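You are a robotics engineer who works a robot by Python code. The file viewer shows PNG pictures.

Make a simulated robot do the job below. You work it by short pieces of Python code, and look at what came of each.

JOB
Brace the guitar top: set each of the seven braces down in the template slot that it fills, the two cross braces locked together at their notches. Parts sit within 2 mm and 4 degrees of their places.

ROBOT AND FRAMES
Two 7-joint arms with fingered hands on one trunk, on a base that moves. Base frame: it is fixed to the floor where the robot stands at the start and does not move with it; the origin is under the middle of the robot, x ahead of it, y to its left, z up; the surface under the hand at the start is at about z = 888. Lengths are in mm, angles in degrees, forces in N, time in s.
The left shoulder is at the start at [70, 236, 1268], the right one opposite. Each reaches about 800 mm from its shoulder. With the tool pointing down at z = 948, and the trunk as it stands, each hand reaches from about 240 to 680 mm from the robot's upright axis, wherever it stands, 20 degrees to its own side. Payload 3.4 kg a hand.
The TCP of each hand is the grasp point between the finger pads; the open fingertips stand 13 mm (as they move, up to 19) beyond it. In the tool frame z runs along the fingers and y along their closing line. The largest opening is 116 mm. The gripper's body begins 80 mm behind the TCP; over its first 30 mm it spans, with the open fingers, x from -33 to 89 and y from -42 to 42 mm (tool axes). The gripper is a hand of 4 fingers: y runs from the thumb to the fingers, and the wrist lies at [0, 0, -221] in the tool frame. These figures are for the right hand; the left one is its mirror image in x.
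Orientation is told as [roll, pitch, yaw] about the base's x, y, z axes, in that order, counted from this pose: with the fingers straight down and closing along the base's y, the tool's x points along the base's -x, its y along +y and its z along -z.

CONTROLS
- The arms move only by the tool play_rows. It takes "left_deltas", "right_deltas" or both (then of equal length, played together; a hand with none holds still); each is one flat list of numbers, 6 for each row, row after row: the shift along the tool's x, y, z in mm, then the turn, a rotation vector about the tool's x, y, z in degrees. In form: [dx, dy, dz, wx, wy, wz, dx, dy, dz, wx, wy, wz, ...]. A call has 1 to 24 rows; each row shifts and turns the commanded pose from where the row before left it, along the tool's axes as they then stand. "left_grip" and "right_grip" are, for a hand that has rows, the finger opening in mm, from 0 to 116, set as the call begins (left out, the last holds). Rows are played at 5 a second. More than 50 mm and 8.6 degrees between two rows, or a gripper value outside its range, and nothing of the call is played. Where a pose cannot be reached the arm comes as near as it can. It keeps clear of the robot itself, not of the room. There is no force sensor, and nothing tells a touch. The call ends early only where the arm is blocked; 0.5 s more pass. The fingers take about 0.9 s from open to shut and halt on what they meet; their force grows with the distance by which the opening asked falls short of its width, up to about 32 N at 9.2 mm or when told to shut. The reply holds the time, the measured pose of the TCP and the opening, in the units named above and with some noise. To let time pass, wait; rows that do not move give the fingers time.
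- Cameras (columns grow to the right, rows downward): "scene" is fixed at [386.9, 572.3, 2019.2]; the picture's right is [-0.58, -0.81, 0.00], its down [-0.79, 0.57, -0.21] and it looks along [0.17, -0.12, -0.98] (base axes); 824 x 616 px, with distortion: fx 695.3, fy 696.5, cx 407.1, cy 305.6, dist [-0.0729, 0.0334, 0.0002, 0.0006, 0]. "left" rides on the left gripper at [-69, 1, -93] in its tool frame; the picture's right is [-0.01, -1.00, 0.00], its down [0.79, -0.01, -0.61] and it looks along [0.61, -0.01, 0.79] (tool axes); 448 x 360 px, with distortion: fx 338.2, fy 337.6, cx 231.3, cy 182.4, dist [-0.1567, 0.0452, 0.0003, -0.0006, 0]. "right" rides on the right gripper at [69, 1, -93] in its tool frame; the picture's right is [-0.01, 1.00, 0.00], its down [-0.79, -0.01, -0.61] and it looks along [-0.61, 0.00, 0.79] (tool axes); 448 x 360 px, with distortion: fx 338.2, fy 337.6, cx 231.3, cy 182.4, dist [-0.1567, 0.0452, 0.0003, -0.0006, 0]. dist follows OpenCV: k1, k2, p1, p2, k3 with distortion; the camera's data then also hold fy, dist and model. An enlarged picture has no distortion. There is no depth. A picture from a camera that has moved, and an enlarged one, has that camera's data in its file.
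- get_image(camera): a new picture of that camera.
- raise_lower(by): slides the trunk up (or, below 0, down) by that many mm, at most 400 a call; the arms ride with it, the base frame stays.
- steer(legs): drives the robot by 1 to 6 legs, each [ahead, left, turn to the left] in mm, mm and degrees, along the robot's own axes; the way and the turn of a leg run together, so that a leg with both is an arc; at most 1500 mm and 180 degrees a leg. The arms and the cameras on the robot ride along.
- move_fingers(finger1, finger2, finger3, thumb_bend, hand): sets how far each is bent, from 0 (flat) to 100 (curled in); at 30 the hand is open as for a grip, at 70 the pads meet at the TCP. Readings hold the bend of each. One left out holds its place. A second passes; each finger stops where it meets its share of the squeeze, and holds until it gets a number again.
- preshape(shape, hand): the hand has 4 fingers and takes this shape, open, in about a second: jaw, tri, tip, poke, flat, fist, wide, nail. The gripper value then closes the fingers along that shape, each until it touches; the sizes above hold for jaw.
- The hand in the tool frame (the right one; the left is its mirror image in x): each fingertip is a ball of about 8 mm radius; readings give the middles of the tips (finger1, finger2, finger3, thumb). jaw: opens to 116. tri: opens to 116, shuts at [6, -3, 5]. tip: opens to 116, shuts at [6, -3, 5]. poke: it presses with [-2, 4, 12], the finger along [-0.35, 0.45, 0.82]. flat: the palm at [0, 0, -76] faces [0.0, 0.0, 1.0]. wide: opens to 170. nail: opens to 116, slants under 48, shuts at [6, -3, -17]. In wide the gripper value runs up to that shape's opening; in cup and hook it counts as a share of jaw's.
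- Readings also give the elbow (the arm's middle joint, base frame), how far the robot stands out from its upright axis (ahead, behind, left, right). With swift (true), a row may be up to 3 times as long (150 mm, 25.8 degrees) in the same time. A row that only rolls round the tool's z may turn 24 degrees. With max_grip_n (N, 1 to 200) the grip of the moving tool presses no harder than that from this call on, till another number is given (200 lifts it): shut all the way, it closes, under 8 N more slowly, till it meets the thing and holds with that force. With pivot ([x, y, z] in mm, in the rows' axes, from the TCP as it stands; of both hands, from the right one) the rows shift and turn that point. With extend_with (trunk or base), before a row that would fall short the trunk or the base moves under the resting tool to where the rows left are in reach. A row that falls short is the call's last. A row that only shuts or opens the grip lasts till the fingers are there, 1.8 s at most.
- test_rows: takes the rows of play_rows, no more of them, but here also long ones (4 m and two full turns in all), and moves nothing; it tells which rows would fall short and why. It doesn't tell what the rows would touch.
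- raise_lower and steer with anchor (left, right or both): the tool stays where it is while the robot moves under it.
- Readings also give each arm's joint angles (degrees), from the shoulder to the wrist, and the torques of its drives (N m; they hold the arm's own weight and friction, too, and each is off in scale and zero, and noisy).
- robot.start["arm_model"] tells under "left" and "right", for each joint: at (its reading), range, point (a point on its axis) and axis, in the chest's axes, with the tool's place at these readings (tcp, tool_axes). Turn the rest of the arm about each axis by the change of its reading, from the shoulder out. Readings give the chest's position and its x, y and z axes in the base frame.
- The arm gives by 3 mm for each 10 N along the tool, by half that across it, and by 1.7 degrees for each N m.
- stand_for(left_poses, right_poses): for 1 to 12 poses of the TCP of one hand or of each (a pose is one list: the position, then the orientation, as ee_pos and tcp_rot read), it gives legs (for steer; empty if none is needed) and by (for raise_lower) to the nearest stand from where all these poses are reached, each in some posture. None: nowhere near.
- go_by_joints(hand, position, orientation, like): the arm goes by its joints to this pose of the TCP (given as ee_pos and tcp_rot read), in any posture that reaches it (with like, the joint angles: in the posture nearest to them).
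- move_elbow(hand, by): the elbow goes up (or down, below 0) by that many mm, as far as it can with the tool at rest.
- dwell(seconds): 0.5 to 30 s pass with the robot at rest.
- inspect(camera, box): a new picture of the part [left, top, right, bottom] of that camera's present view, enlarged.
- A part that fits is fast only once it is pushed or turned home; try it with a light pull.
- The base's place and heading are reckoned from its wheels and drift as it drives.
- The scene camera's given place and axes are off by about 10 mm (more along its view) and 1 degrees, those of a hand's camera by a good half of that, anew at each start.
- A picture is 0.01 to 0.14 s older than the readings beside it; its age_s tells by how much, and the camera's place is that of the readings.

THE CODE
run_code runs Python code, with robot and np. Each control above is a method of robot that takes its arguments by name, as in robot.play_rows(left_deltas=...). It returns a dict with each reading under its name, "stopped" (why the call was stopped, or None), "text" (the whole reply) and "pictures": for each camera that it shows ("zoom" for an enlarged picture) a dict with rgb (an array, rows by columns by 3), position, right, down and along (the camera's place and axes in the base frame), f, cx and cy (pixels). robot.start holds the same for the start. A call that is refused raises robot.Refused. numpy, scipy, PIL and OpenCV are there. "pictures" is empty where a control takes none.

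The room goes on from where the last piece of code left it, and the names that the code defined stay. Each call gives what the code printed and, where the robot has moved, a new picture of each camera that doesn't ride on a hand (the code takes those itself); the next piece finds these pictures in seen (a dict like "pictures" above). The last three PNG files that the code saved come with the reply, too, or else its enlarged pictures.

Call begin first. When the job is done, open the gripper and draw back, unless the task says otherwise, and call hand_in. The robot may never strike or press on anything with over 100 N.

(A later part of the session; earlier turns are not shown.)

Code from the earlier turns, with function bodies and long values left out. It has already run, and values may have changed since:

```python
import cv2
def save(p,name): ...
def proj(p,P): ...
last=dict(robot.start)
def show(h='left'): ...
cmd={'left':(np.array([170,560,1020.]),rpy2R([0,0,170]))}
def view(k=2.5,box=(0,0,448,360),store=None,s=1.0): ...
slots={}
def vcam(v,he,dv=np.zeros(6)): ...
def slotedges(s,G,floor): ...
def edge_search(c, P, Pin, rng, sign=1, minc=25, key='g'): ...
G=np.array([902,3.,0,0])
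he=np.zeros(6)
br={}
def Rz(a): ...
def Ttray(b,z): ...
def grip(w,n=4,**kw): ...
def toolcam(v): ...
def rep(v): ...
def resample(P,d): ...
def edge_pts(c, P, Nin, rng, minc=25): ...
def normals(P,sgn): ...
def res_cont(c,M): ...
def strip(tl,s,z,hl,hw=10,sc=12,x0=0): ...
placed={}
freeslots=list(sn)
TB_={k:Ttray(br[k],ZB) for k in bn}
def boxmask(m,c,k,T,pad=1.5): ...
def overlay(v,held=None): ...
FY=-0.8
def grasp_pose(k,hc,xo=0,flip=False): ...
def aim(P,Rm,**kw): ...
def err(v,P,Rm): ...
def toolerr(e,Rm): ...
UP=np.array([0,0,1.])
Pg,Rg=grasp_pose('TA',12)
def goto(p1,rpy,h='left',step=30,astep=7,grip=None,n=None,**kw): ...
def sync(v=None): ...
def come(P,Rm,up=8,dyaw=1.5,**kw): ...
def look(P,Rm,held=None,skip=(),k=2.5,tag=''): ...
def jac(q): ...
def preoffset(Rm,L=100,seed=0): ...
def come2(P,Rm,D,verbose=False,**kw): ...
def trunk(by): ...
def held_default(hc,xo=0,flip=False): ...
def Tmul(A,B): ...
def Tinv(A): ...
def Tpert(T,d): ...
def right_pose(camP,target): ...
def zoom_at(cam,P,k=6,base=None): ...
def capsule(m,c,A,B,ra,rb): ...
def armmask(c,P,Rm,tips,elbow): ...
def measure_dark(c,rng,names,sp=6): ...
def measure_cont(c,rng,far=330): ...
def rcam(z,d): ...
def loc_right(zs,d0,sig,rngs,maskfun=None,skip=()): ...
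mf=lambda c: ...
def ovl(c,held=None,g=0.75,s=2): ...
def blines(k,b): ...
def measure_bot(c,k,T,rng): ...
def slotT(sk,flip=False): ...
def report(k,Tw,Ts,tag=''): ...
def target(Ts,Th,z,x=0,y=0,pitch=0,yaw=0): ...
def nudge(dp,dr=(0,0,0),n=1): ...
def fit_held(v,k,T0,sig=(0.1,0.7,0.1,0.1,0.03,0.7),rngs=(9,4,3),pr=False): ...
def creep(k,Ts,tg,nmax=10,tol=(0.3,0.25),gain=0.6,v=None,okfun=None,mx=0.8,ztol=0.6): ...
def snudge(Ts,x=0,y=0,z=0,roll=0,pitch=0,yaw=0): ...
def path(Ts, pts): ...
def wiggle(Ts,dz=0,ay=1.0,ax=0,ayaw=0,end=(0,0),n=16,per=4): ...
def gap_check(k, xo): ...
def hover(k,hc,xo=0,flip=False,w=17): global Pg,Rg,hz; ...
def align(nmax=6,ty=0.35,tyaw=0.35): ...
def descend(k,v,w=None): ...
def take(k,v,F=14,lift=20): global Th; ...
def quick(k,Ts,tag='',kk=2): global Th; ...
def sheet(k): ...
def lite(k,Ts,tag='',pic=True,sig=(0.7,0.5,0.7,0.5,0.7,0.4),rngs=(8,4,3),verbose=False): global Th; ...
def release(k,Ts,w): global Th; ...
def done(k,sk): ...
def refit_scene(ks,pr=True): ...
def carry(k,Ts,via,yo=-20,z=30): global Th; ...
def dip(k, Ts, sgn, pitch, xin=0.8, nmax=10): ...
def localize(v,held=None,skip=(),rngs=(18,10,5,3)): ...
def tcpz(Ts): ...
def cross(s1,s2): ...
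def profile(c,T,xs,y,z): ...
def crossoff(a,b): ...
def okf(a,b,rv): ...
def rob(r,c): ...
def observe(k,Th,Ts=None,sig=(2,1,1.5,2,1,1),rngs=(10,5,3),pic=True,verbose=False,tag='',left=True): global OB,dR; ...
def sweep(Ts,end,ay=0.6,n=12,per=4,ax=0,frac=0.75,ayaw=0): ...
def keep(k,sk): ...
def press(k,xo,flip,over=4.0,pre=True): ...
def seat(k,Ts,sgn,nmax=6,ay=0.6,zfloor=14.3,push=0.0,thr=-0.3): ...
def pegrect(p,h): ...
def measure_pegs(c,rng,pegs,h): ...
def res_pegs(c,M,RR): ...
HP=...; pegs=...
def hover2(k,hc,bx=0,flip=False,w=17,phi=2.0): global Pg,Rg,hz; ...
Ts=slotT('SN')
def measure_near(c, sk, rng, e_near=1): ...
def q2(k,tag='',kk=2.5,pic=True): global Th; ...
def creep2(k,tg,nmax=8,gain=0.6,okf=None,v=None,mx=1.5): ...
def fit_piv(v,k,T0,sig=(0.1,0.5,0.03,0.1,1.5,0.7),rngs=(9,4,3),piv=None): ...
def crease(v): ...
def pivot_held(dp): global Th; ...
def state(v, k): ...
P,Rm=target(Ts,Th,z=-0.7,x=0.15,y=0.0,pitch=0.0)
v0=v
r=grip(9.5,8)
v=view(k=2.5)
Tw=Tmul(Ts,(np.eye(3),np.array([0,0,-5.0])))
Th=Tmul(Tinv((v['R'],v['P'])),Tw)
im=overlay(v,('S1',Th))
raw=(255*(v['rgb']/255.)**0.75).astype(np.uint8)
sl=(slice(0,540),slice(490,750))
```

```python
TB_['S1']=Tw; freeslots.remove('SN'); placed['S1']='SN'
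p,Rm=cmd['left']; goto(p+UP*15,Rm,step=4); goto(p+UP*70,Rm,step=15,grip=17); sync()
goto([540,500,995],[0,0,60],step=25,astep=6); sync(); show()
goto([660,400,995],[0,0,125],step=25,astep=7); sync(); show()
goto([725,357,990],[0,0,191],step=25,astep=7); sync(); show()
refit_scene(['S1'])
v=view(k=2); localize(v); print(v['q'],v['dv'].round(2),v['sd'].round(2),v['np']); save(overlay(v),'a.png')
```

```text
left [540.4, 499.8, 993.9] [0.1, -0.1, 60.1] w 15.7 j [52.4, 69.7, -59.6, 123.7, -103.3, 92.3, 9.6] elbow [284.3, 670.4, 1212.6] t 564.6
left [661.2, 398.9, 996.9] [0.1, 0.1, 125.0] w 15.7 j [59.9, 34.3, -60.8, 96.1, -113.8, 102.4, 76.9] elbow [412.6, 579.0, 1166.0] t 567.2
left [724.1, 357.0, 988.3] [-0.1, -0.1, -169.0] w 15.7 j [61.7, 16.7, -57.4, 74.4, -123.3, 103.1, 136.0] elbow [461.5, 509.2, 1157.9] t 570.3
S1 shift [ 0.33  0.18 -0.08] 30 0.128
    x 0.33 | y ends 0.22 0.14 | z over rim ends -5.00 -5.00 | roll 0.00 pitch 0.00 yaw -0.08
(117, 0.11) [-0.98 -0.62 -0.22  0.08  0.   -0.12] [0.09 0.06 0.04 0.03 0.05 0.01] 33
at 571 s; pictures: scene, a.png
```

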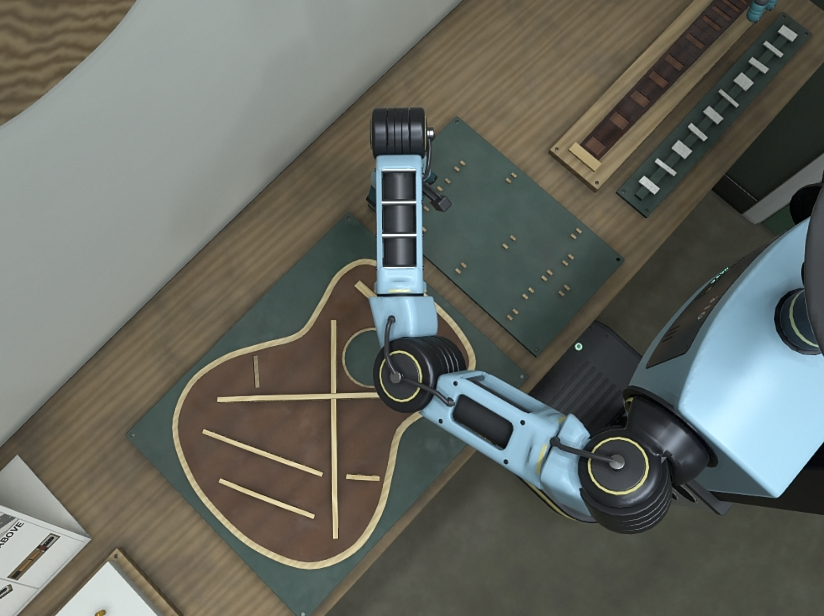

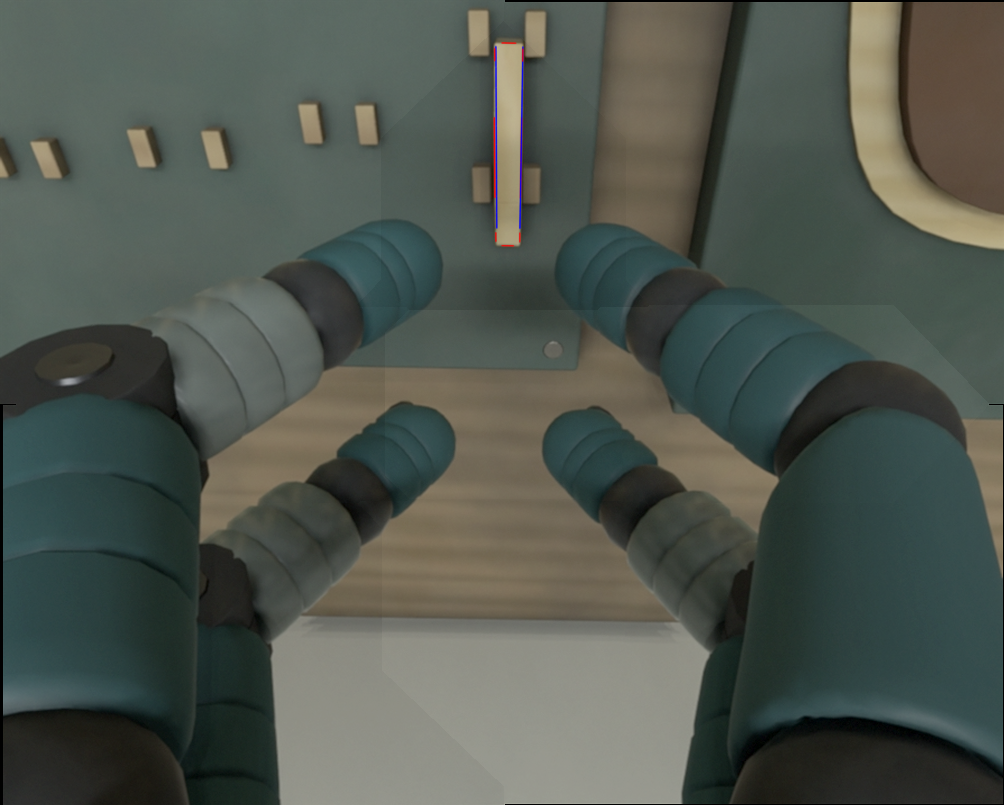

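```python
TB_['S2']=(TB_['S2'][0]@Rz(180),TB_['S2'][1])
v=hover2('S2',10.6,bx=2.0,phi=3.0); save(overlay(v),'a.png'); show()
```

```text
Pg [727.53 356.77 905.89] hz 15.413289761356737 old [729.74 357.2  904.9 ]
0 err(tool) [-0.74 -0.01  0.82 -0.12  0.47  0.13] (73, 0.17) dv [-1.28  0.49 -1.04 -0.   -0.06  0.06] sd [0.03 0.02 0.07]
1 err(tool) [-0.33  0.26  0.44 -0.41  0.1   0.11] (74, 0.15) dv [-1.28 -0.25 -0.53  0.03 -0.07  0.04] sd [0.03 0.02 0.07]
2 err(tool) [ 0.08  0.36 -0.04  0.08 -0.38  0.1 ] (70, 0.13) dv [-0.17 -0.66 -0.4   0.03 -0.06 -0.11] sd [0.03 0.02 0.07]
3 err(tool) [0.47 0.33 0.18 0.07 0.24 0.11] (73, 0.12) dv [-0.37 -0.72 -0.15  0.01 -0.03 -0.03] sd [0.03 0.02 0.07]
left [728.4, 357.5, 921.7] [-0.1, 3.2, -169.0] w 15.7 j [56.3, 17.0, -61.0, 72.0, -128.4, 92.5, 135.0] elbow [449.1, 504.7, 1134.8] t 579.6
at 580 s; pictures: scene, a.png
```

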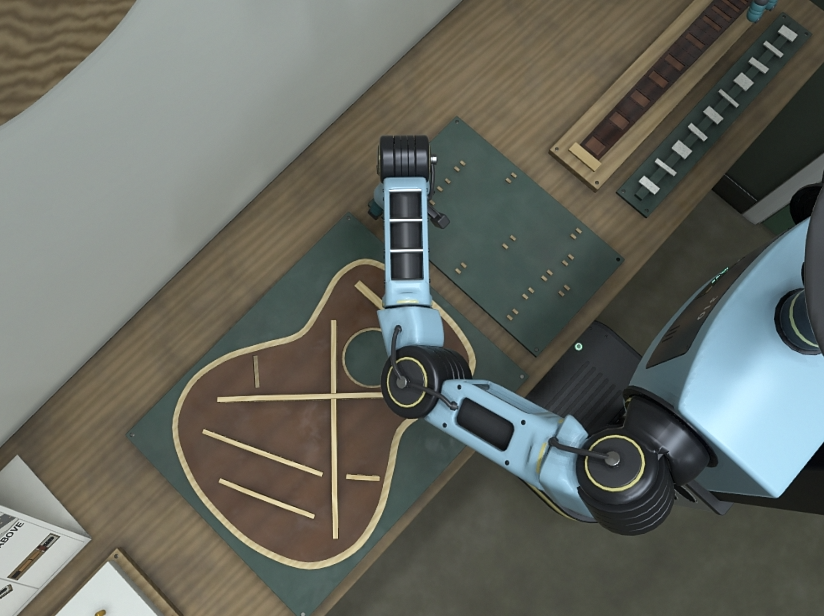

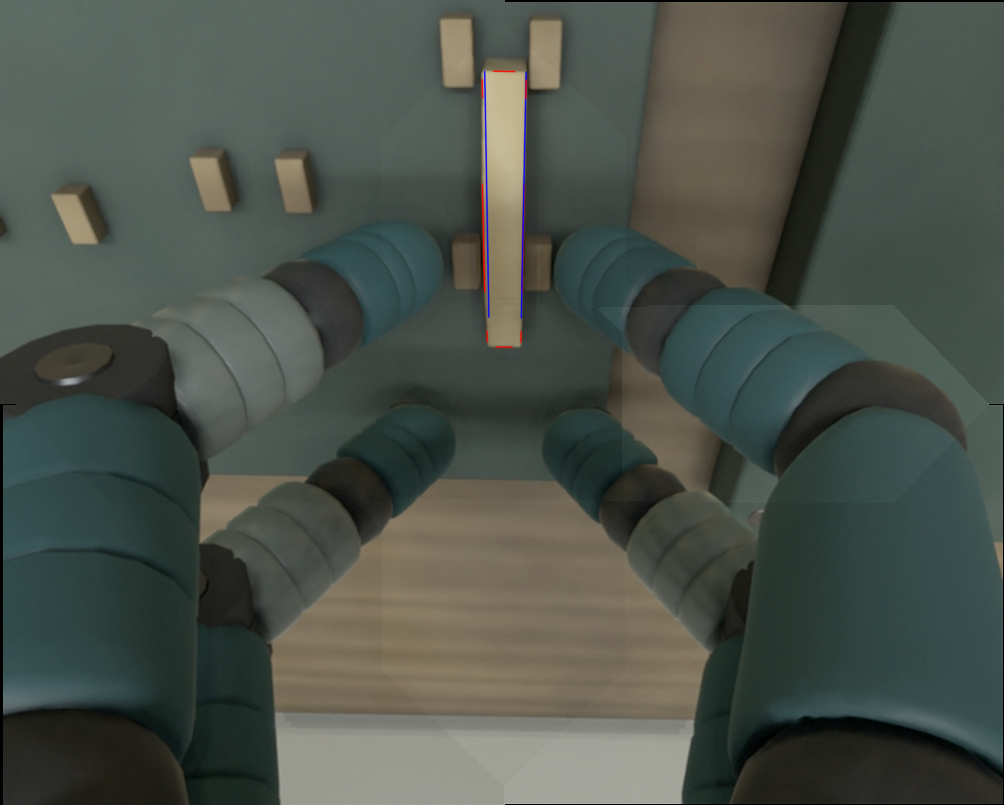

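```python
Ti=Tinv(TB_['S2'])
for p in pegs:
    r=pegrect(p,HP); q=r@Ti[0].T+Ti[1]
    if np.abs(q[:,:2]).max()<45: print(q.min(0).round(1),q.max(0).round(1))
v=descend('S2',v,w=13); save(overlay(v),'a.png'); show(); print(last['left_fingertips'],last['left_bend'])
T_=Tmul(Tinv(TB_['S2']),(v['R'],v['P'])); print('ball in brace',(T_[0]@[-19,FY,4.2]+T_[1]).round(2))
```

```text
[-15.   -8.9   4.1] [-5.1 -4.1  4.1]
[-15.    5.2   4.1] [-5.2 10.   4.1]
[22.9 -8.9  4.1] [32.7 -4.   4.1]
[22.9  5.2  4.1] [32.7 10.   4.1]
[ 0.5 35.7  4.1] [10.4 40.5  4.1]
down err(tool) [ 0.74 -0.   -0.61  0.08  0.29  0.11] (70, 0.14) dv [-1.05 -0.27 -0.02  0.   -0.04 -0.09] sd [0.03 0.01 0.06]
fix err(tool) [-0.88  0.35  0.9  -0.11 -0.19 -0.31] (70, 0.14) dv [ 0.43 -0.05  0.    0.   -0.05 -0.05] sd [0.03 0.01 0.06]
fix err(tool) [ 0.63 -0.44 -0.47  0.28  0.12  0.2 ] (61, 0.13) dv [-1.26 -0.24 -0.16  0.04 -0.07 -0.03] sd [0.03 0.01 0.07]
left [728.5, 357.3, 906.8] [-0.2, 3.0, -169.1] w 12.4 j [57.0, 17.2, -61.7, 72.1, -127.7, 92.6, 135.2] elbow [450.8, 508.3, 1121.3] t 585.9
[[-19.2, 14.1, 4.8], [19.7, 14.0, 5.3], [19.1, -13.7, 3.5], [-18.7, -14.9, 4.9]] [66.0, 66.0, 66.0, 66.0]
ball in brace [ 1.38 -0.53 11.07]
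at 586 s; pictures: scene, a.png
```

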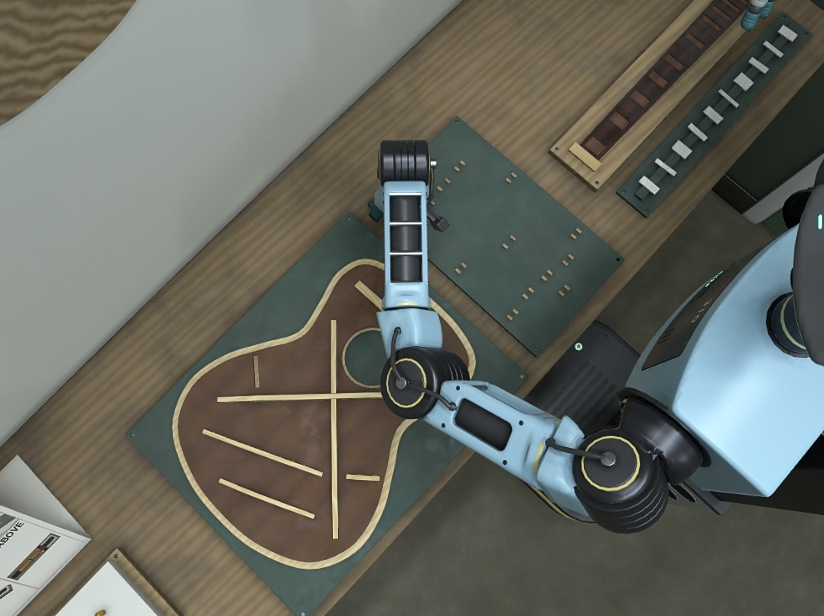

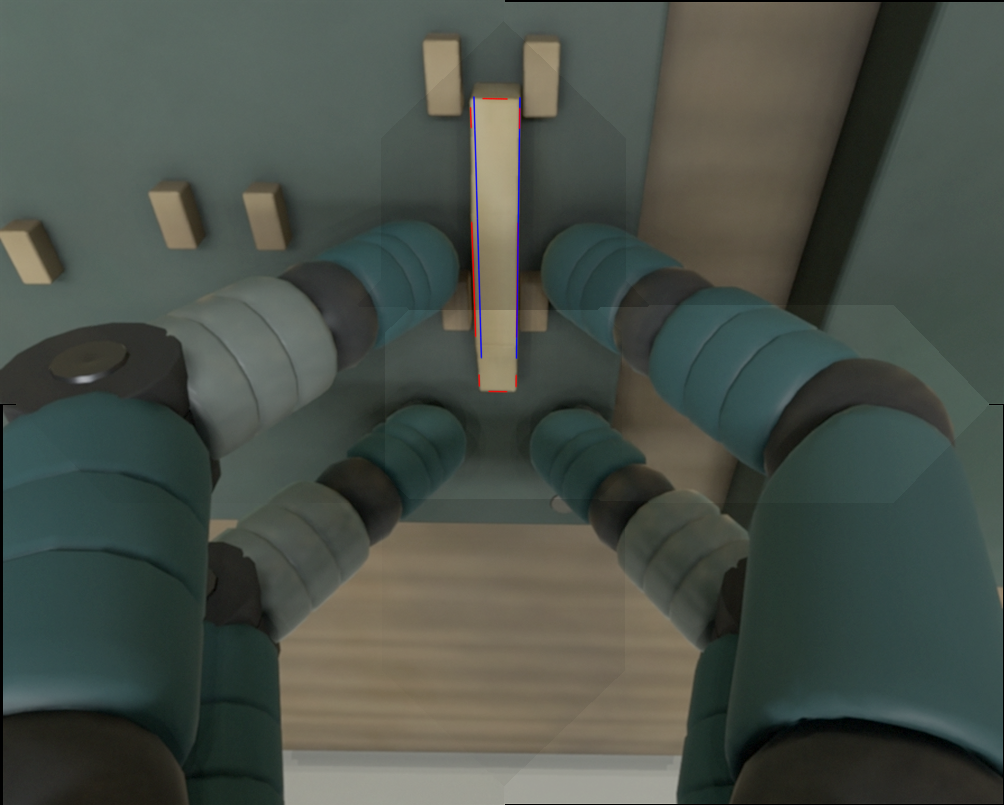

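```python
def ballin(k,v):
    T_=Tmul(Tinv(TB_[k]),(v['R'],v['P'])); return T_[0]@[-19,FY,4.2]+T_[1]
for i in range(5):
    b=ballin('S2',v)
    if 10.2<b[2]<10.85 and abs(b[1]+0.55)<0.5 and b[0]>1.2: break
    d=np.array([2.0,-0.55,10.6])-b; nudge(TB_['S2'][0]@(d*0.6)); v=look(Pg,Rg,k=2,tag='trim'); print(ballin('S2',v).round(2))
vpre=v; Th_pre=Tmul(Tinv((v['R'],v['P'])),TB_['S2']); print(Th_pre[1])
```

```text
trim err(tool) [0.32 0.42 0.15 0.27 0.13 0.2 ] (71, 0.14) dv [-0.56 -1.04 -1.    0.01 -0.05 -0.05] sd [0.03 0.01 0.06]
[ 1.65  0.33 10.43]
trim err(tool) [ 0.11 -0.13 -0.3   0.31  0.17  0.2 ] (62, 0.14) dv [-0.5  -1.04 -0.96  0.01 -0.04 -0.05] sd [0.03 0.01 0.06]
[ 1.89 -0.22 10.85]
trim err(tool) [ 0.37 -0.53 -0.03  0.28  0.17  0.21] (61, 0.14) dv [-0.01 -0.26 -1.06  0.01 -0.02 -0.05] sd [0.03 0.01 0.06]
[ 1.62 -0.62 10.59]
[-17.9716193   -0.1335847   14.86424288]
at 590 s; pictures: scene, 2890_zoom.png, 2891_zoom.png, 2892_zoom.png
```

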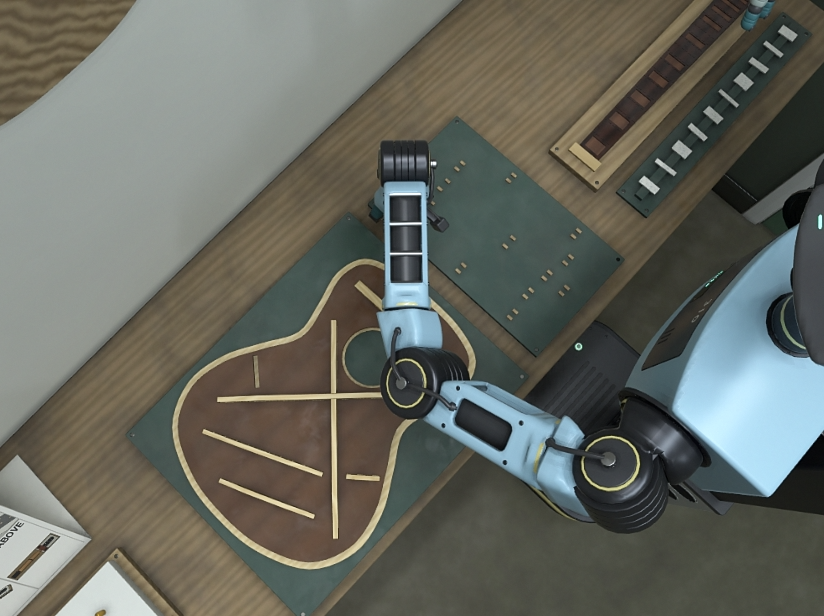

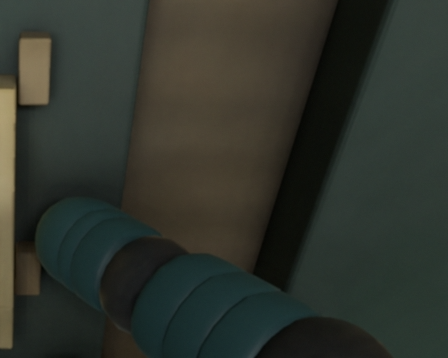

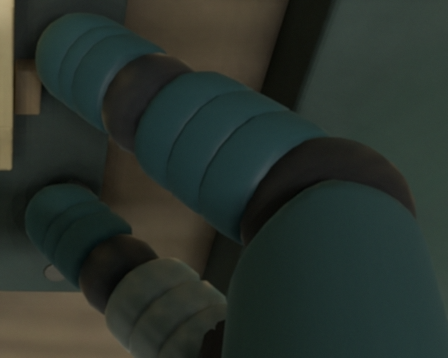

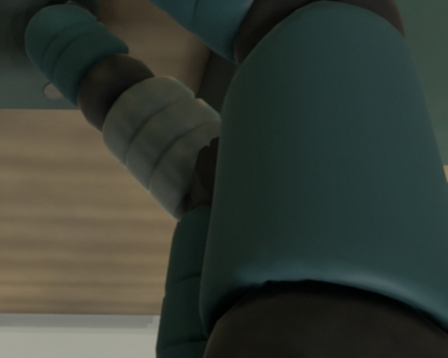

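```python
v=take('S2',v,F=8,lift=20); show()
Th=fit_held(v,'S2',Th_pre,sig=(0.1,1,0.05,0.3,0.05,1.0),pr=True); print(Th[1])
Ts=slotT('SF',True); print(Ts[0][:,0],Ts[1])
state(v,'S2'); save(overlay(v,('S2',Th)),'a.png')
```

```text
closed 0.2 [[-19.0, 9.5, 5.2], [18.7, 6.7, 4.1], [19.0, -6.6, 2.6], [-18.6, -8.4, 4.3]] [68.0, 71.0, 71.0, 70.0]
held d [ 0.04  0.8   0.36  0.09 -0.02  0.37] [(('top', -1), 2), (('end', -1), 3), (('tip', -1, -1), 3), (('tip', -1, 1), 3), (('top', 1), 2), (('end', 1), 3), (('tip', 1, -1), 3), (('tip', 1, 1), 3)] (22, 0.27)
0.2 [-17.99   0.67  14.5 ] [-782.0, 158.0]
left [727.3, 358.3, 926.2] [-0.3, 3.1, -169.1] w 0.2 j [57.3, 17.5, -62.0, 72.3, -127.2, 92.7, 135.4] elbow [451.1, 506.5, 1140.2] t 594.4
held d [-0.08  0.82  0.05  0.09  0.03  0.36] [(('top', -1), 2), (('end', -1), 3), (('tip', -1, -1), 3), (('tip', -1, 1), 3), (('top', 1), 2), (('end', 1), 3), (('tip', 1, -1), 3), (('tip', 1, 1), 3)] (22, 0.3)
[-17.88635732   0.68582708  14.81657374]
[-0.87232043  0.48893462  0.        ] [645.52705923 707.00234626 906.30205094]
   model rows: near bottom 106.6 near top 127.1 crease 268.3 far 492.5 slot edge 222.1
   80 [ 63  63  63  63  63  63  62  62  62  62  62  62  61  61  61  61  61  61  62  61  61  62  62  62  62  62  66  77  91 101 104 105 106 107 108]
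   245 [159 159 159 159 159 159 159 159 159 159 159 158 158 158 157 157 156]
   478 [85 85 85 85 85 85 84 84 84 83 83 83 81 75 66 51 34 25 24 24]
at 594 s; pictures: scene, a.png
```

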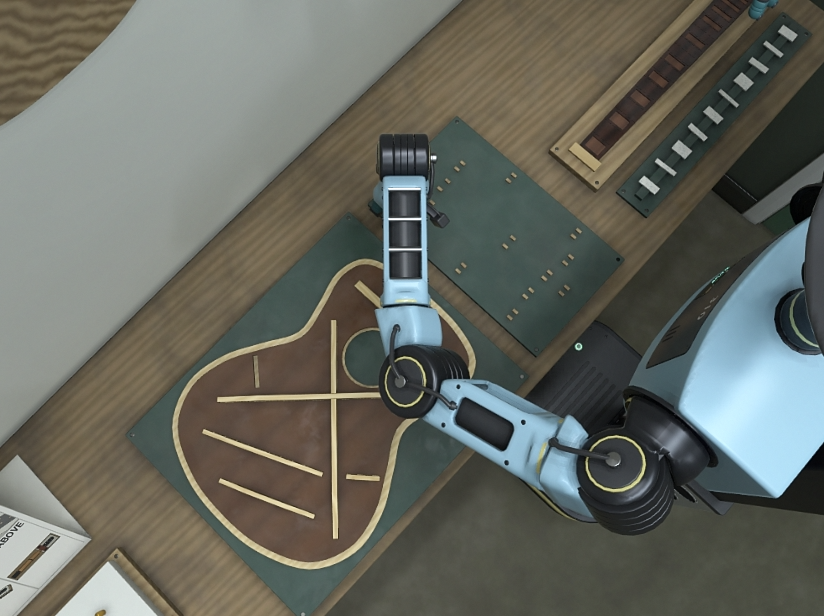

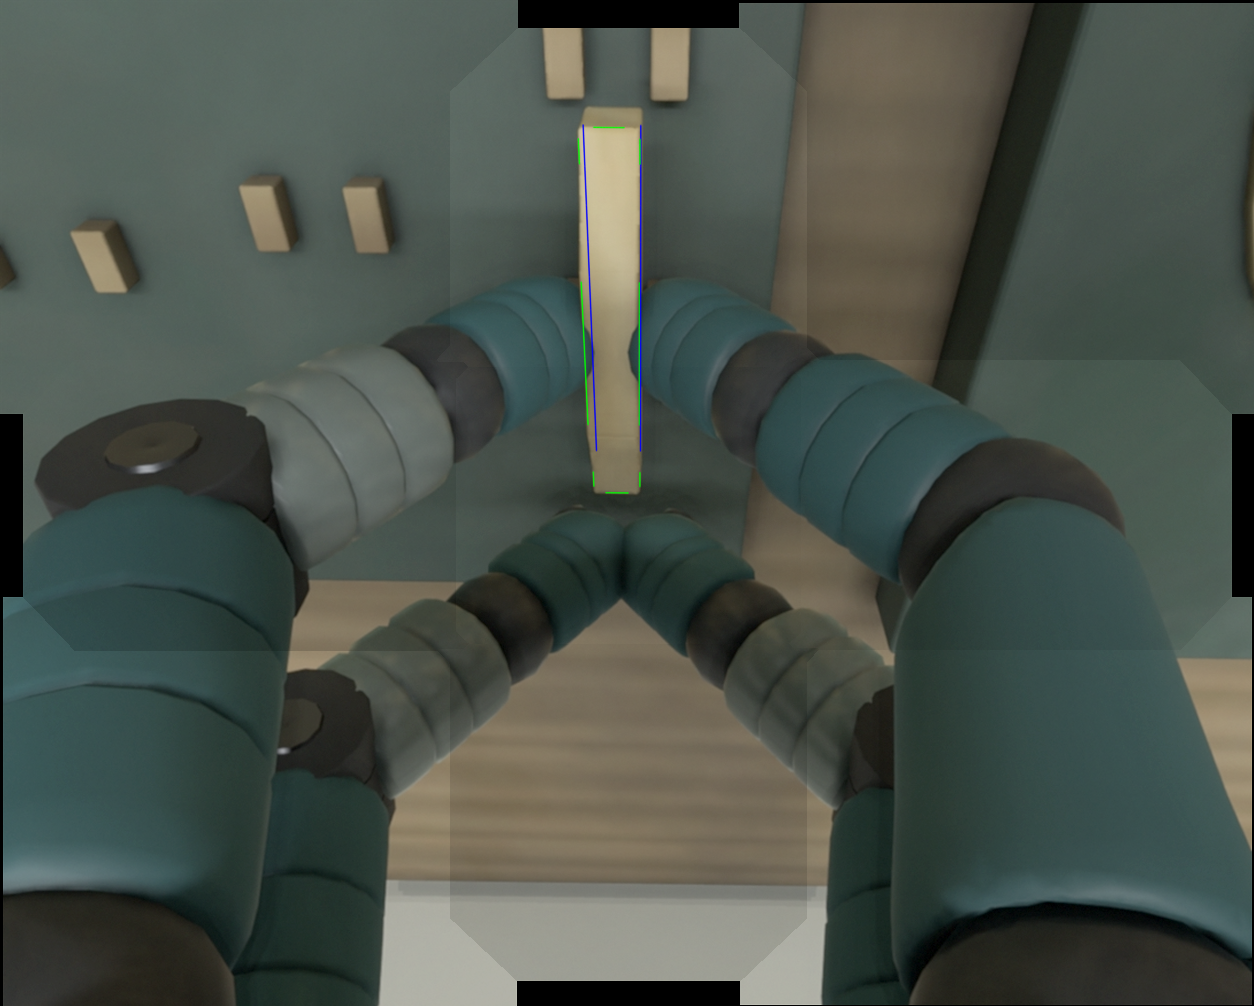

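```python
NEAR='SF'
p,Rm=cmd['left']; goto(np.r_[p[:2],985],Rm,step=12)
goto([690,530,990],[0,3,170],step=20,astep=5); sync(); show()
P,R1=target(Ts,Th,z=25,y=-13,pitch=2.5); goto(np.r_[P[:2],985],R1,step=20,astep=5); sync(); show(); goto(P,R1,step=10); show()
v=q2('S2','hi'); save(overlay(v,('S2',Th)),'b.png'); state(v,'S2')
```

```text
left [689.6, 530.4, 990.7] [0.2, 2.8, 170.4] w 0.2 j [58.2, 44.4, -54.3, 84.8, -113.9, 96.3, 101.0] elbow [382.6, 615.0, 1175.2] t 598.2
left [669.2, 713.8, 982.5] [-0.5, 5.8, 149.7] w 0.2 j [59.3, 54.9, -51.3, 62.6, -107.6, 88.0, 50.3] elbow [350.3, 645.8, 1200.2] t 600.8
left [664.3, 707.2, 949.9] [-0.5, 5.9, 150.4] w 0.2 j [55.7, 54.5, -52.0, 62.8, -107.8, 83.9, 51.4] elbow [345.4, 641.4, 1187.6] t 602.8
hi (52, 0.06) sd[0.13 0.11 0.17] dv[0.66 0.24 0.03] hd[-0.04 -0.51 -0.31](9, 0.31) x -0.41 | y ends -10.20 -10.29 | z over rim ends 27.76 25.35 | roll -0.17 pitch 2.62 yaw -0.10
     slot edges [(0, 1, -0.0), (2, 1, 0.1), (0, 15, 0.1), (2, 13, 0.0)] nail over rim 27.16
   model rows: near bottom 107.0 near top 127.5 crease 268.7 far 492.7 slot edge 39.3
   80 [52 52 52 52 52 51 51 51 50 50 50 50 50 49 49 48 48 48 48 48 48 48 48 48 48 48 47 50 59 71 81 86 87 88 89]
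   245 [130 130 130 130 129 129 129 129 129 129 129 128 128 128 127 127 127]
   478 [70 70 70 70 69 69 69 69 69 69 69 69 69 68 65 59 55 53 52 52]
at 603 s; pictures: scene, a.png, b.png
```

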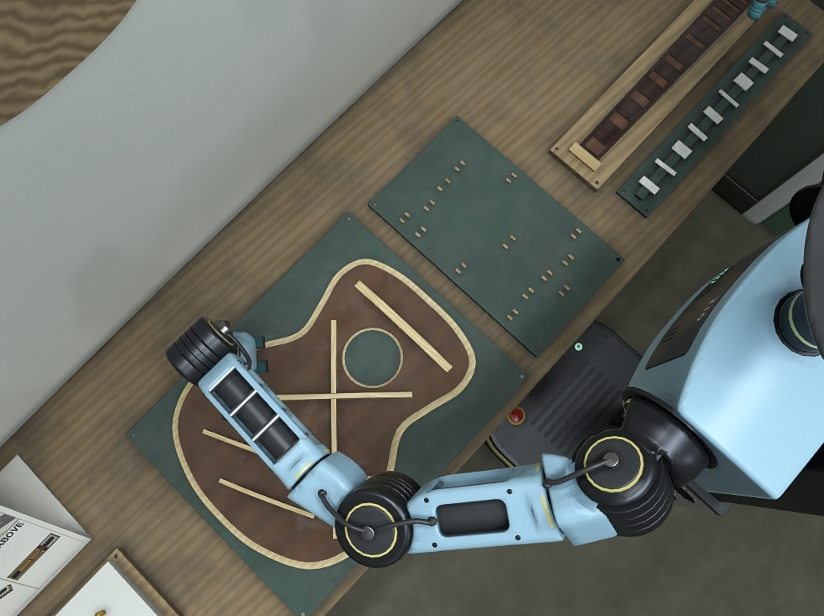

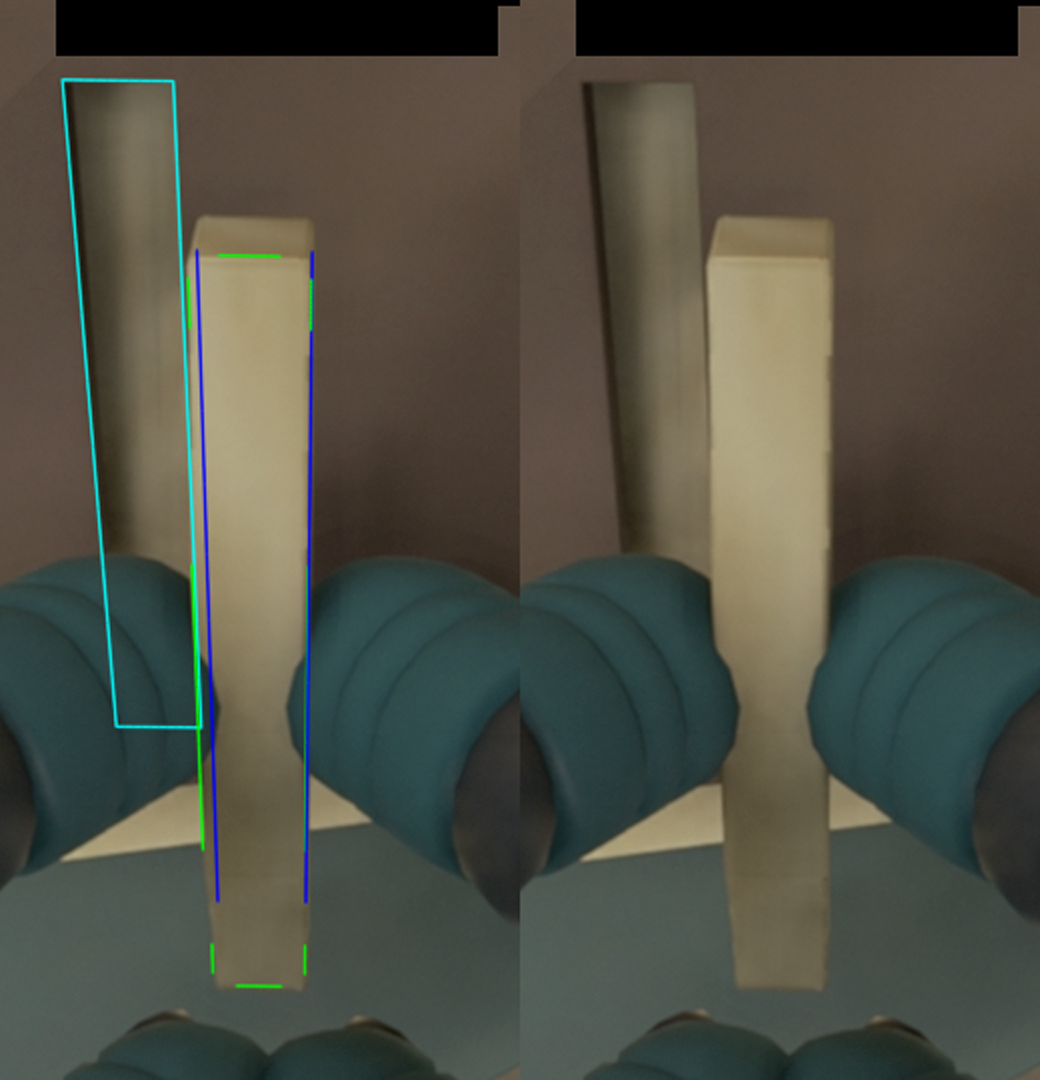

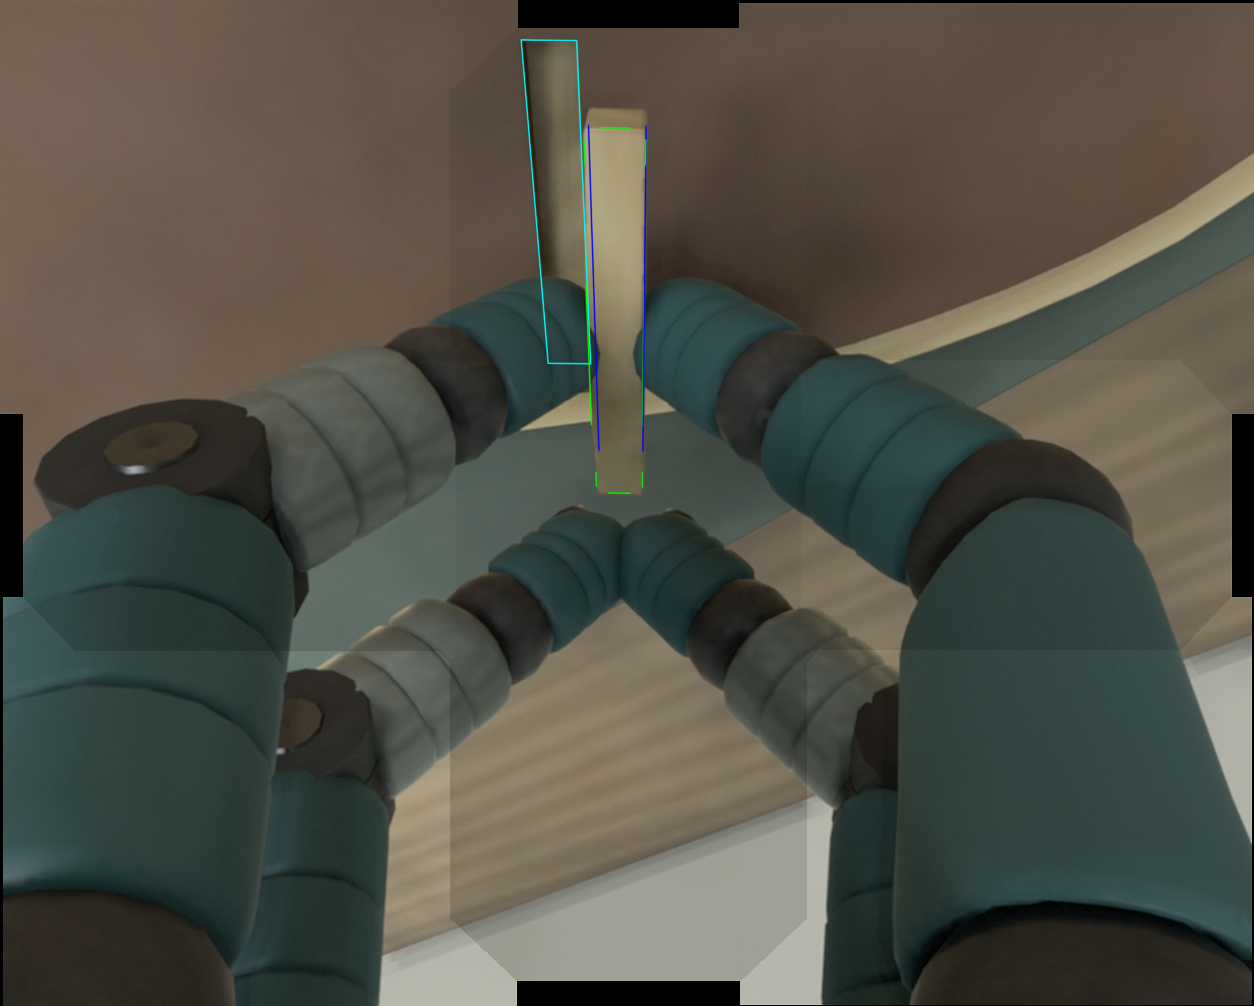

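```python
measure_near0=measure_near
def measure_near(c,sk,rng):
    M=measure_near0(c,sk,rng); s=slots[sk]; top=slotedges(s,G,False)
    e=min((1,3),key=lambda e:np.linalg.norm((top[e]+top[(e+1)%4])/2-c['position'])); A,B=top[e],top[(e+1)%4]; t=(B-A)/np.linalg.norm(B-A); nin=np.array([-t[1],t[0],0])
    P=A+(B-A)*np.linspace(0.3,0.75,5)[:,None]; uv=edge_search(c,P,P+nin,min(rng,4),minc=7); uv=uv[~np.isnan(uv[:,0])]
    if len(uv)>1: M.append((sk,e,False,np.c_[(uv[:,0]-c['cx'])/c['f'],(uv[:,1]-c['cy'])/c['f'],np.ones(len(uv))]))
    return M
P,Rm=target(Ts,Th,z=9,x=-3,pitch=2.5); goto(P,Rm,step=4); v=q2('S2','mid')
P,Rm=target(Ts,Th,z=3.5,x=-2.5,pitch=2.5); goto(P,Rm,step=1.5)
v,ok=creep2('S2',dict(z=2.3,x=-2.0,pitch=2.5),okf=lambda a,b,rv: abs(b[1])<0.2 and abs(a[1])<0.3 and -2.8<b[0]<-1.0 and 0.4<b[2]<1.8); print(ok); state(v,'S2')
```

```text
mid (36, 0.1) sd[0.03 0.03 0.06] dv[-0.1   0.26 -0.81] hd[-0.07 -0.09  0.14](20, 0.58) x -2.38 | y ends -0.96 -0.85 | z over rim ends 10.23 7.91 | roll 0.31 pitch 2.53 yaw 0.12
     slot edges [(3, 1, 0.3), (0, 8, 0.1), (2, 6, 0.1), (3, 3, -0.2)] nail over rim 9.67
0 (34, 0.11) sd[0.03 0.03 0.06] dv[ 0.43  0.51 -0.02] hd[-0.07  0.    0.05](17, 0.64) x -2.25 | y ends 0.39 0.44 | z over rim ends 4.70 2.35 | roll -0.04 pitch 2.56 yaw 0.05
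     slot edges [(3, 1, 0.2), (0, 5, 0.3), (2, 5, 0.3), (3, 4, -0.0)] nail over rim 4.13
1 (31, 0.06) sd[0.03 0.03 0.06] dv[0.61 0.31 0.04] hd[-0.02 -0.   -0.02](17, 0.71) x -2.94 | y ends -0.60 -0.58 | z over rim ends 3.94 1.58 | roll -0.02 pitch 2.57 yaw 0.02
     slot edges [(3, 1, 0.1), (0, 5, 0.0), (2, 3, 0.1), (3, 3, 0.0)] nail over rim 3.36
2 (33, 0.11) sd[0.03 0.03 0.06] dv[0.7  0.86 0.09] hd[-0.01 -0.   -0.01](16, 0.73) x -2.45 | y ends 0.17 0.19 | z over rim ends 4.12 1.80 | roll -0.02 pitch 2.52 yaw 0.03
     slot edges [(3, 1, 0.1), (0, 5, 0.1), (2, 5, 0.1), (3, 3, 0.0)] nail over rim 3.55
3 (33, 0.07) sd[0.03 0.03 0.06] dv[0.68 0.89 0.1 ] hd[-0.01  0.02 -0.08](17, 0.68) x -2.45 | y ends 0.26 0.21 | z over rim ends 4.13 1.82 | roll -0.02 pitch 2.52 yaw -0.05
     slot edges [(3, 1, 0.1), (0, 5, 0.0), (2, 5, 0.1), (3, 3, 0.0)] nail over rim 3.56
4 (32, 0.12) sd[0.03 0.02 0.06] dv[-0.78  0.89  0.6 ] hd[-0.   -0.01  0.03](17, 0.59) x -2.01 | y ends 0.04 0.08 | z over rim ends 2.30 -0.02 | roll -0.05 pitch 2.52 yaw 0.04
     slot edges [(3, 1, 0.1), (0, 3, -0.0), (2, 3, 0.0), (3, 3, 0.1)] nail over rim 1.73
5 (33, 0.11) sd[0.03 0.03 0.06] dv[0.19 0.24 0.17] hd[-0.    0.02 -0.04](16, 0.67) x -2.66 | y ends 0.09 0.04 | z over rim ends 3.53 1.17 | roll -0.04 pitch 2.58 yaw -0.05
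     slot edges [(3, 1, 0.0), (0, 5, 0.1), (2, 5, 0.2), (3, 3, 0.0)] nail over rim 2.94
True
   model rows: near bottom 108.6 near top 129.2 crease 270.1 far 493.7 slot edge 77.7
   80 [66 66 66 66 67 68 69 69 70 71 72 73 74 74 74 74 74 74 73 72 71 69 68 66 65 63 63 60 54 51 54 58 59 59 60]
   245 [137 137 137 137 137 137 136 136 136 136 136 136 136 135 134 134 134]
   478 [82 82 82 81 81 81 81 81 82 82 82 82 82 81 77 71 71 72 63 48]
at 612 s; pictures: scene, a.png
```

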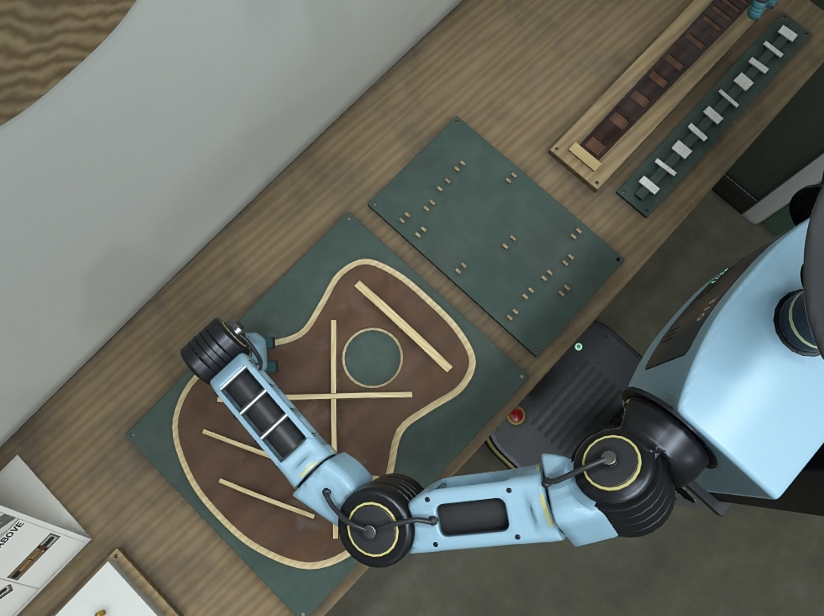

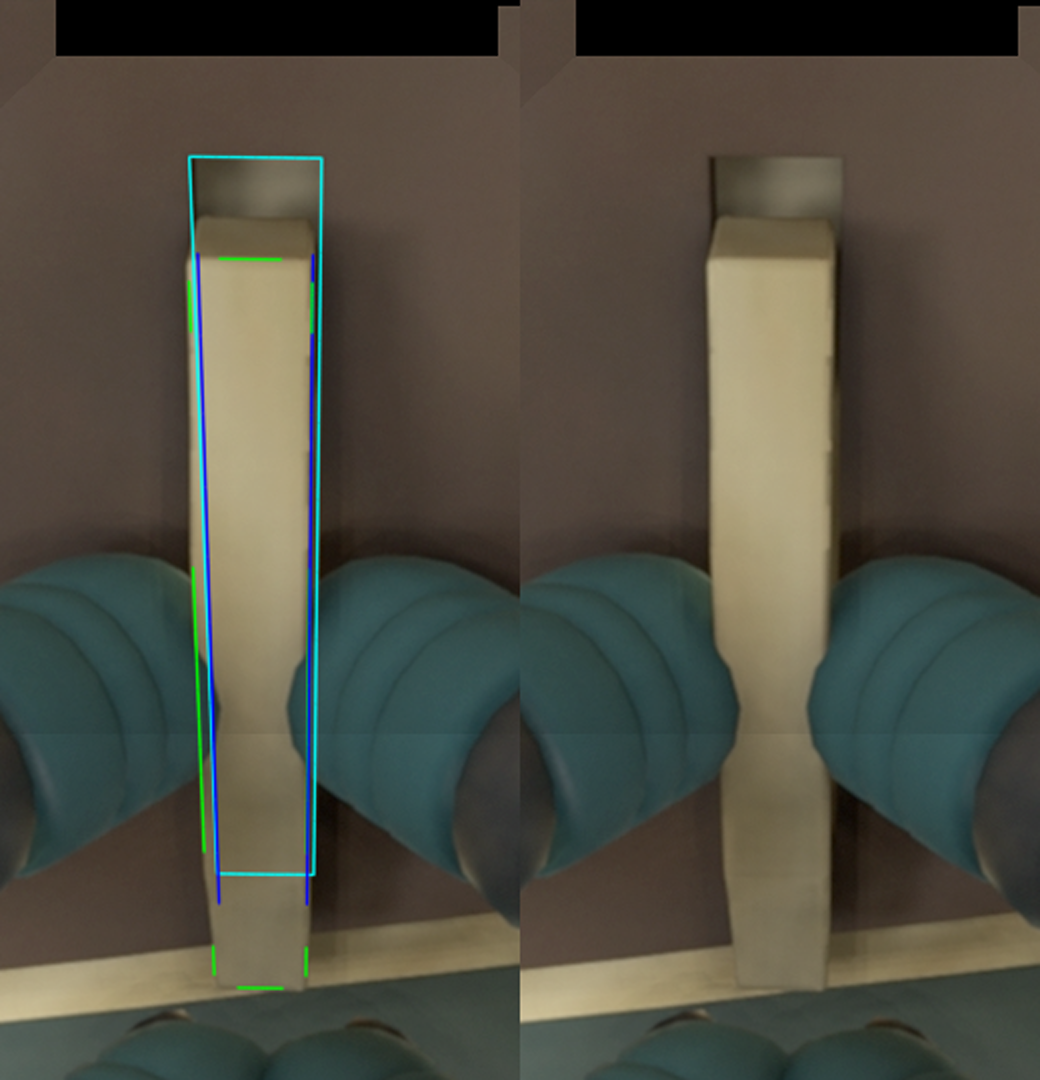

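```python
def state(v,k):
    pr=crease(v); c=toolcam(v); L_=br[k][3]
    rows=[proj(c,Th[0]@np.array(p)+Th[1])[1] for p in([L_/2,0,0],[L_/2,0,8],[12,0,13.1],[-L_/2,0,8])]
    print('   model rows: near bottom %.1f near top %.1f crease %.1f far %.1f'%tuple(rows),'slot edge %.1f'%proj(vcam(v,he,v['dv']),Ts[0]@[26.7,0,0]+Ts[1])[1])
    for a_,b_ in((int(rows[0])-18,int(rows[1])+6),(int(rows[3])-8,int(rows[3])+10)): print('  ',a_,np.round(pr[a_:b_]).astype(int))
trunk(-2.2); v=q2('S2','down'); state(v,'S2')
a,b,rv=v['rp']
if abs(b[1])<0.5:
    snudge(Ts,x=np.clip(-1.0-b[0],0,1.5),y=-(a[1]+b[1])/2*0.6,z=np.clip(-0.1-(a[2]+b[2])/2,-0.6,0.3)); v=q2('S2','along'); state(v,'S2')
```

```text
down (32, 0.1) sd[0.03 0.02 0.05] dv[0.46 0.09 0.39] hd[ 0.   -0.    0.03](18, 0.47) x -2.18 | y ends 0.09 0.10 | z over rim ends 1.59 -0.70 | roll -0.03 pitch 2.49 yaw 0.02
     slot edges [(3, 1, 0.1), (0, 3, -0.0), (2, 3, -0.0), (3, 3, 0.1)] nail over rim 1.03
   model rows: near bottom 108.6 near top 129.2 crease 270.1 far 493.7 slot edge 87.0
   90 [ 65  64  64  65  66  67  68  68  67  67  66  65  63  61  58  55  53  51  46  45  50  54  55  56  57  57  57  57  57  57  57  56  56  55  56  56  57  58  66  84 103 115
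 120 122 124]
   485 [87 87 87 87 87 87 86 83 76 71 73 77 78 78 77 78 79 80]
along (25, 0.14) sd[0.11 0.08 0.12] dv[0.09 0.27 0.41] hd[ 0.06 -0.1  -0.36](19, 0.73) x -0.57 | y ends 1.12 0.69 | z over rim ends 1.45 -0.83 | roll -0.02 pitch 2.48 yaw -0.48
     slot edges [] nail over rim 0.90
   model rows: near bottom 108.1 near top 128.6 crease 269.6 far 493.3 slot edge 101.7
   90 [ 45  45  45  44  44  44  44  43  42  40  39  45  52  54  53  52  51  49  47  46  44  37  30  30  32  34  38  41  43  44  45  46  47  48  48  47  47  56  77  97 108 112
 114 116]
   485 [83 83 83 83 83 83 83 83 83 83 83 83 83 82 80 76 70 67]
at 614 s; pictures: scene, a.png
```

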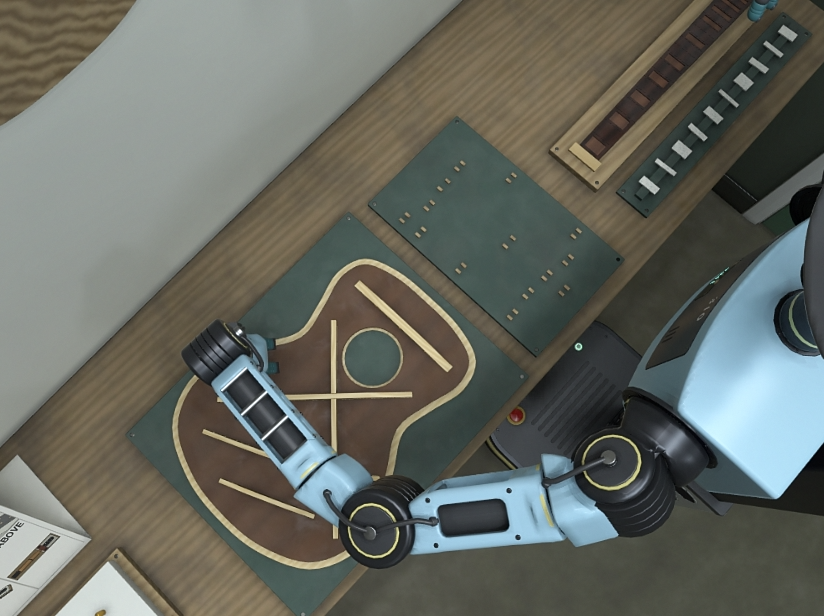

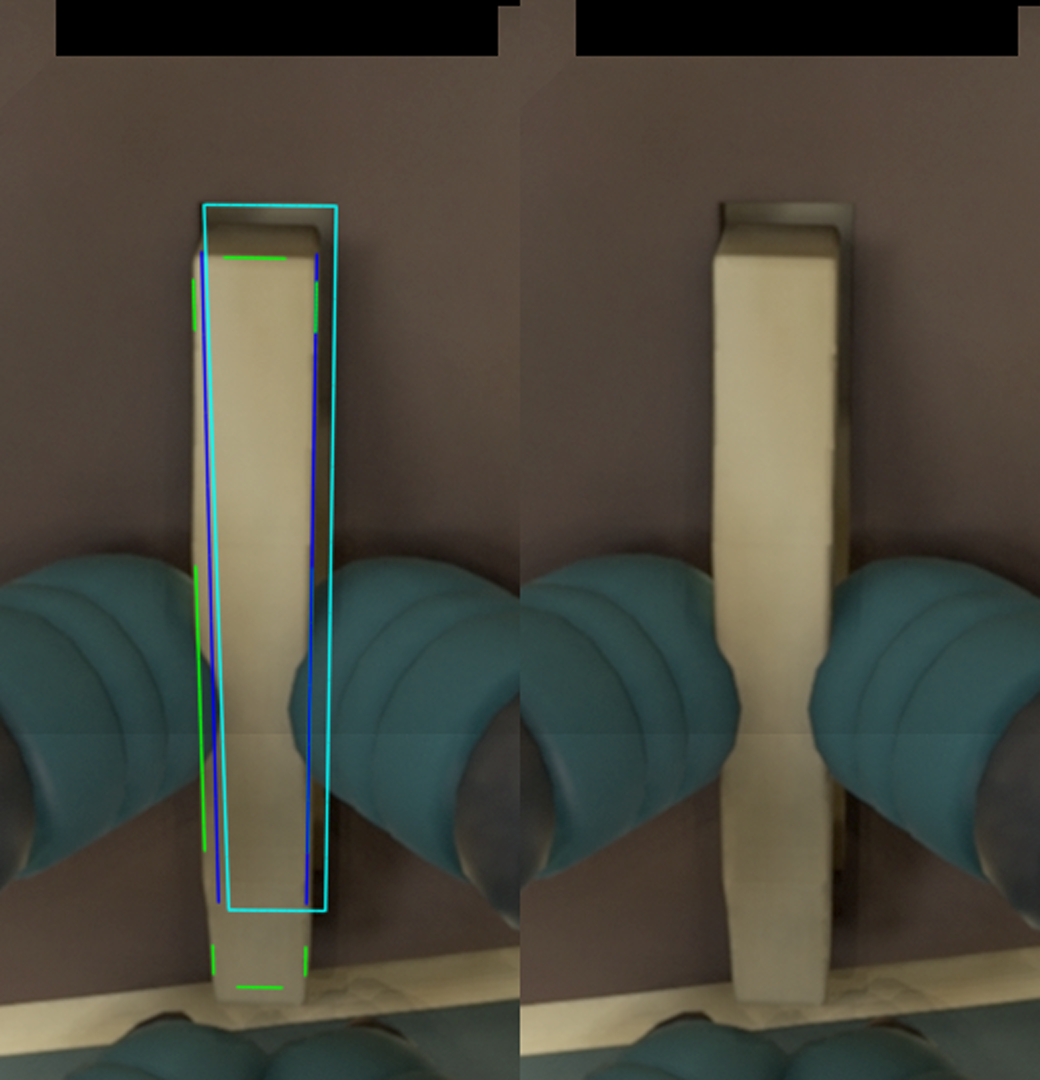

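```python
pivot_held(3.5)
snudge(Ts,y=-0.6); v=q2('S2','centre'); state(v,'S2'); print(last['left_fingertips'])
```

```text
centre (25, 0.2) sd[0.11 0.08 0.12] dv[-0.1  -0.07  0.57] hd[-0.24  0.25  0.46](17, 0.79) x -1.13 | y ends 0.18 0.24 | z over rim ends 2.95 -2.59 | roll 0.05 pitch 6.05 yaw 0.06
     slot edges [] nail over rim 0.59
   model rows: near bottom 112.8 near top 128.7 crease 268.1 far 502.4 slot edge 105.4
   94 [ 44  44  43  43  42  41  41  40  39  37  34  29  27  27  25  26  31  36  38  39  42  45  47  48  50  51  52  52  52  52  52  52  53  54  57  70  90 105 113 116]
   494 [69 64 62 62 61 60 59 60 61 61 61 62 63 65 67 71 77 82]
[[-19.0, 9.9, 3.8], [18.7, 6.7, 4.1], [19.0, -6.6, 2.6], [-18.8, -7.6, 3.8]]
at 615 s; pictures: scene, a.png
```

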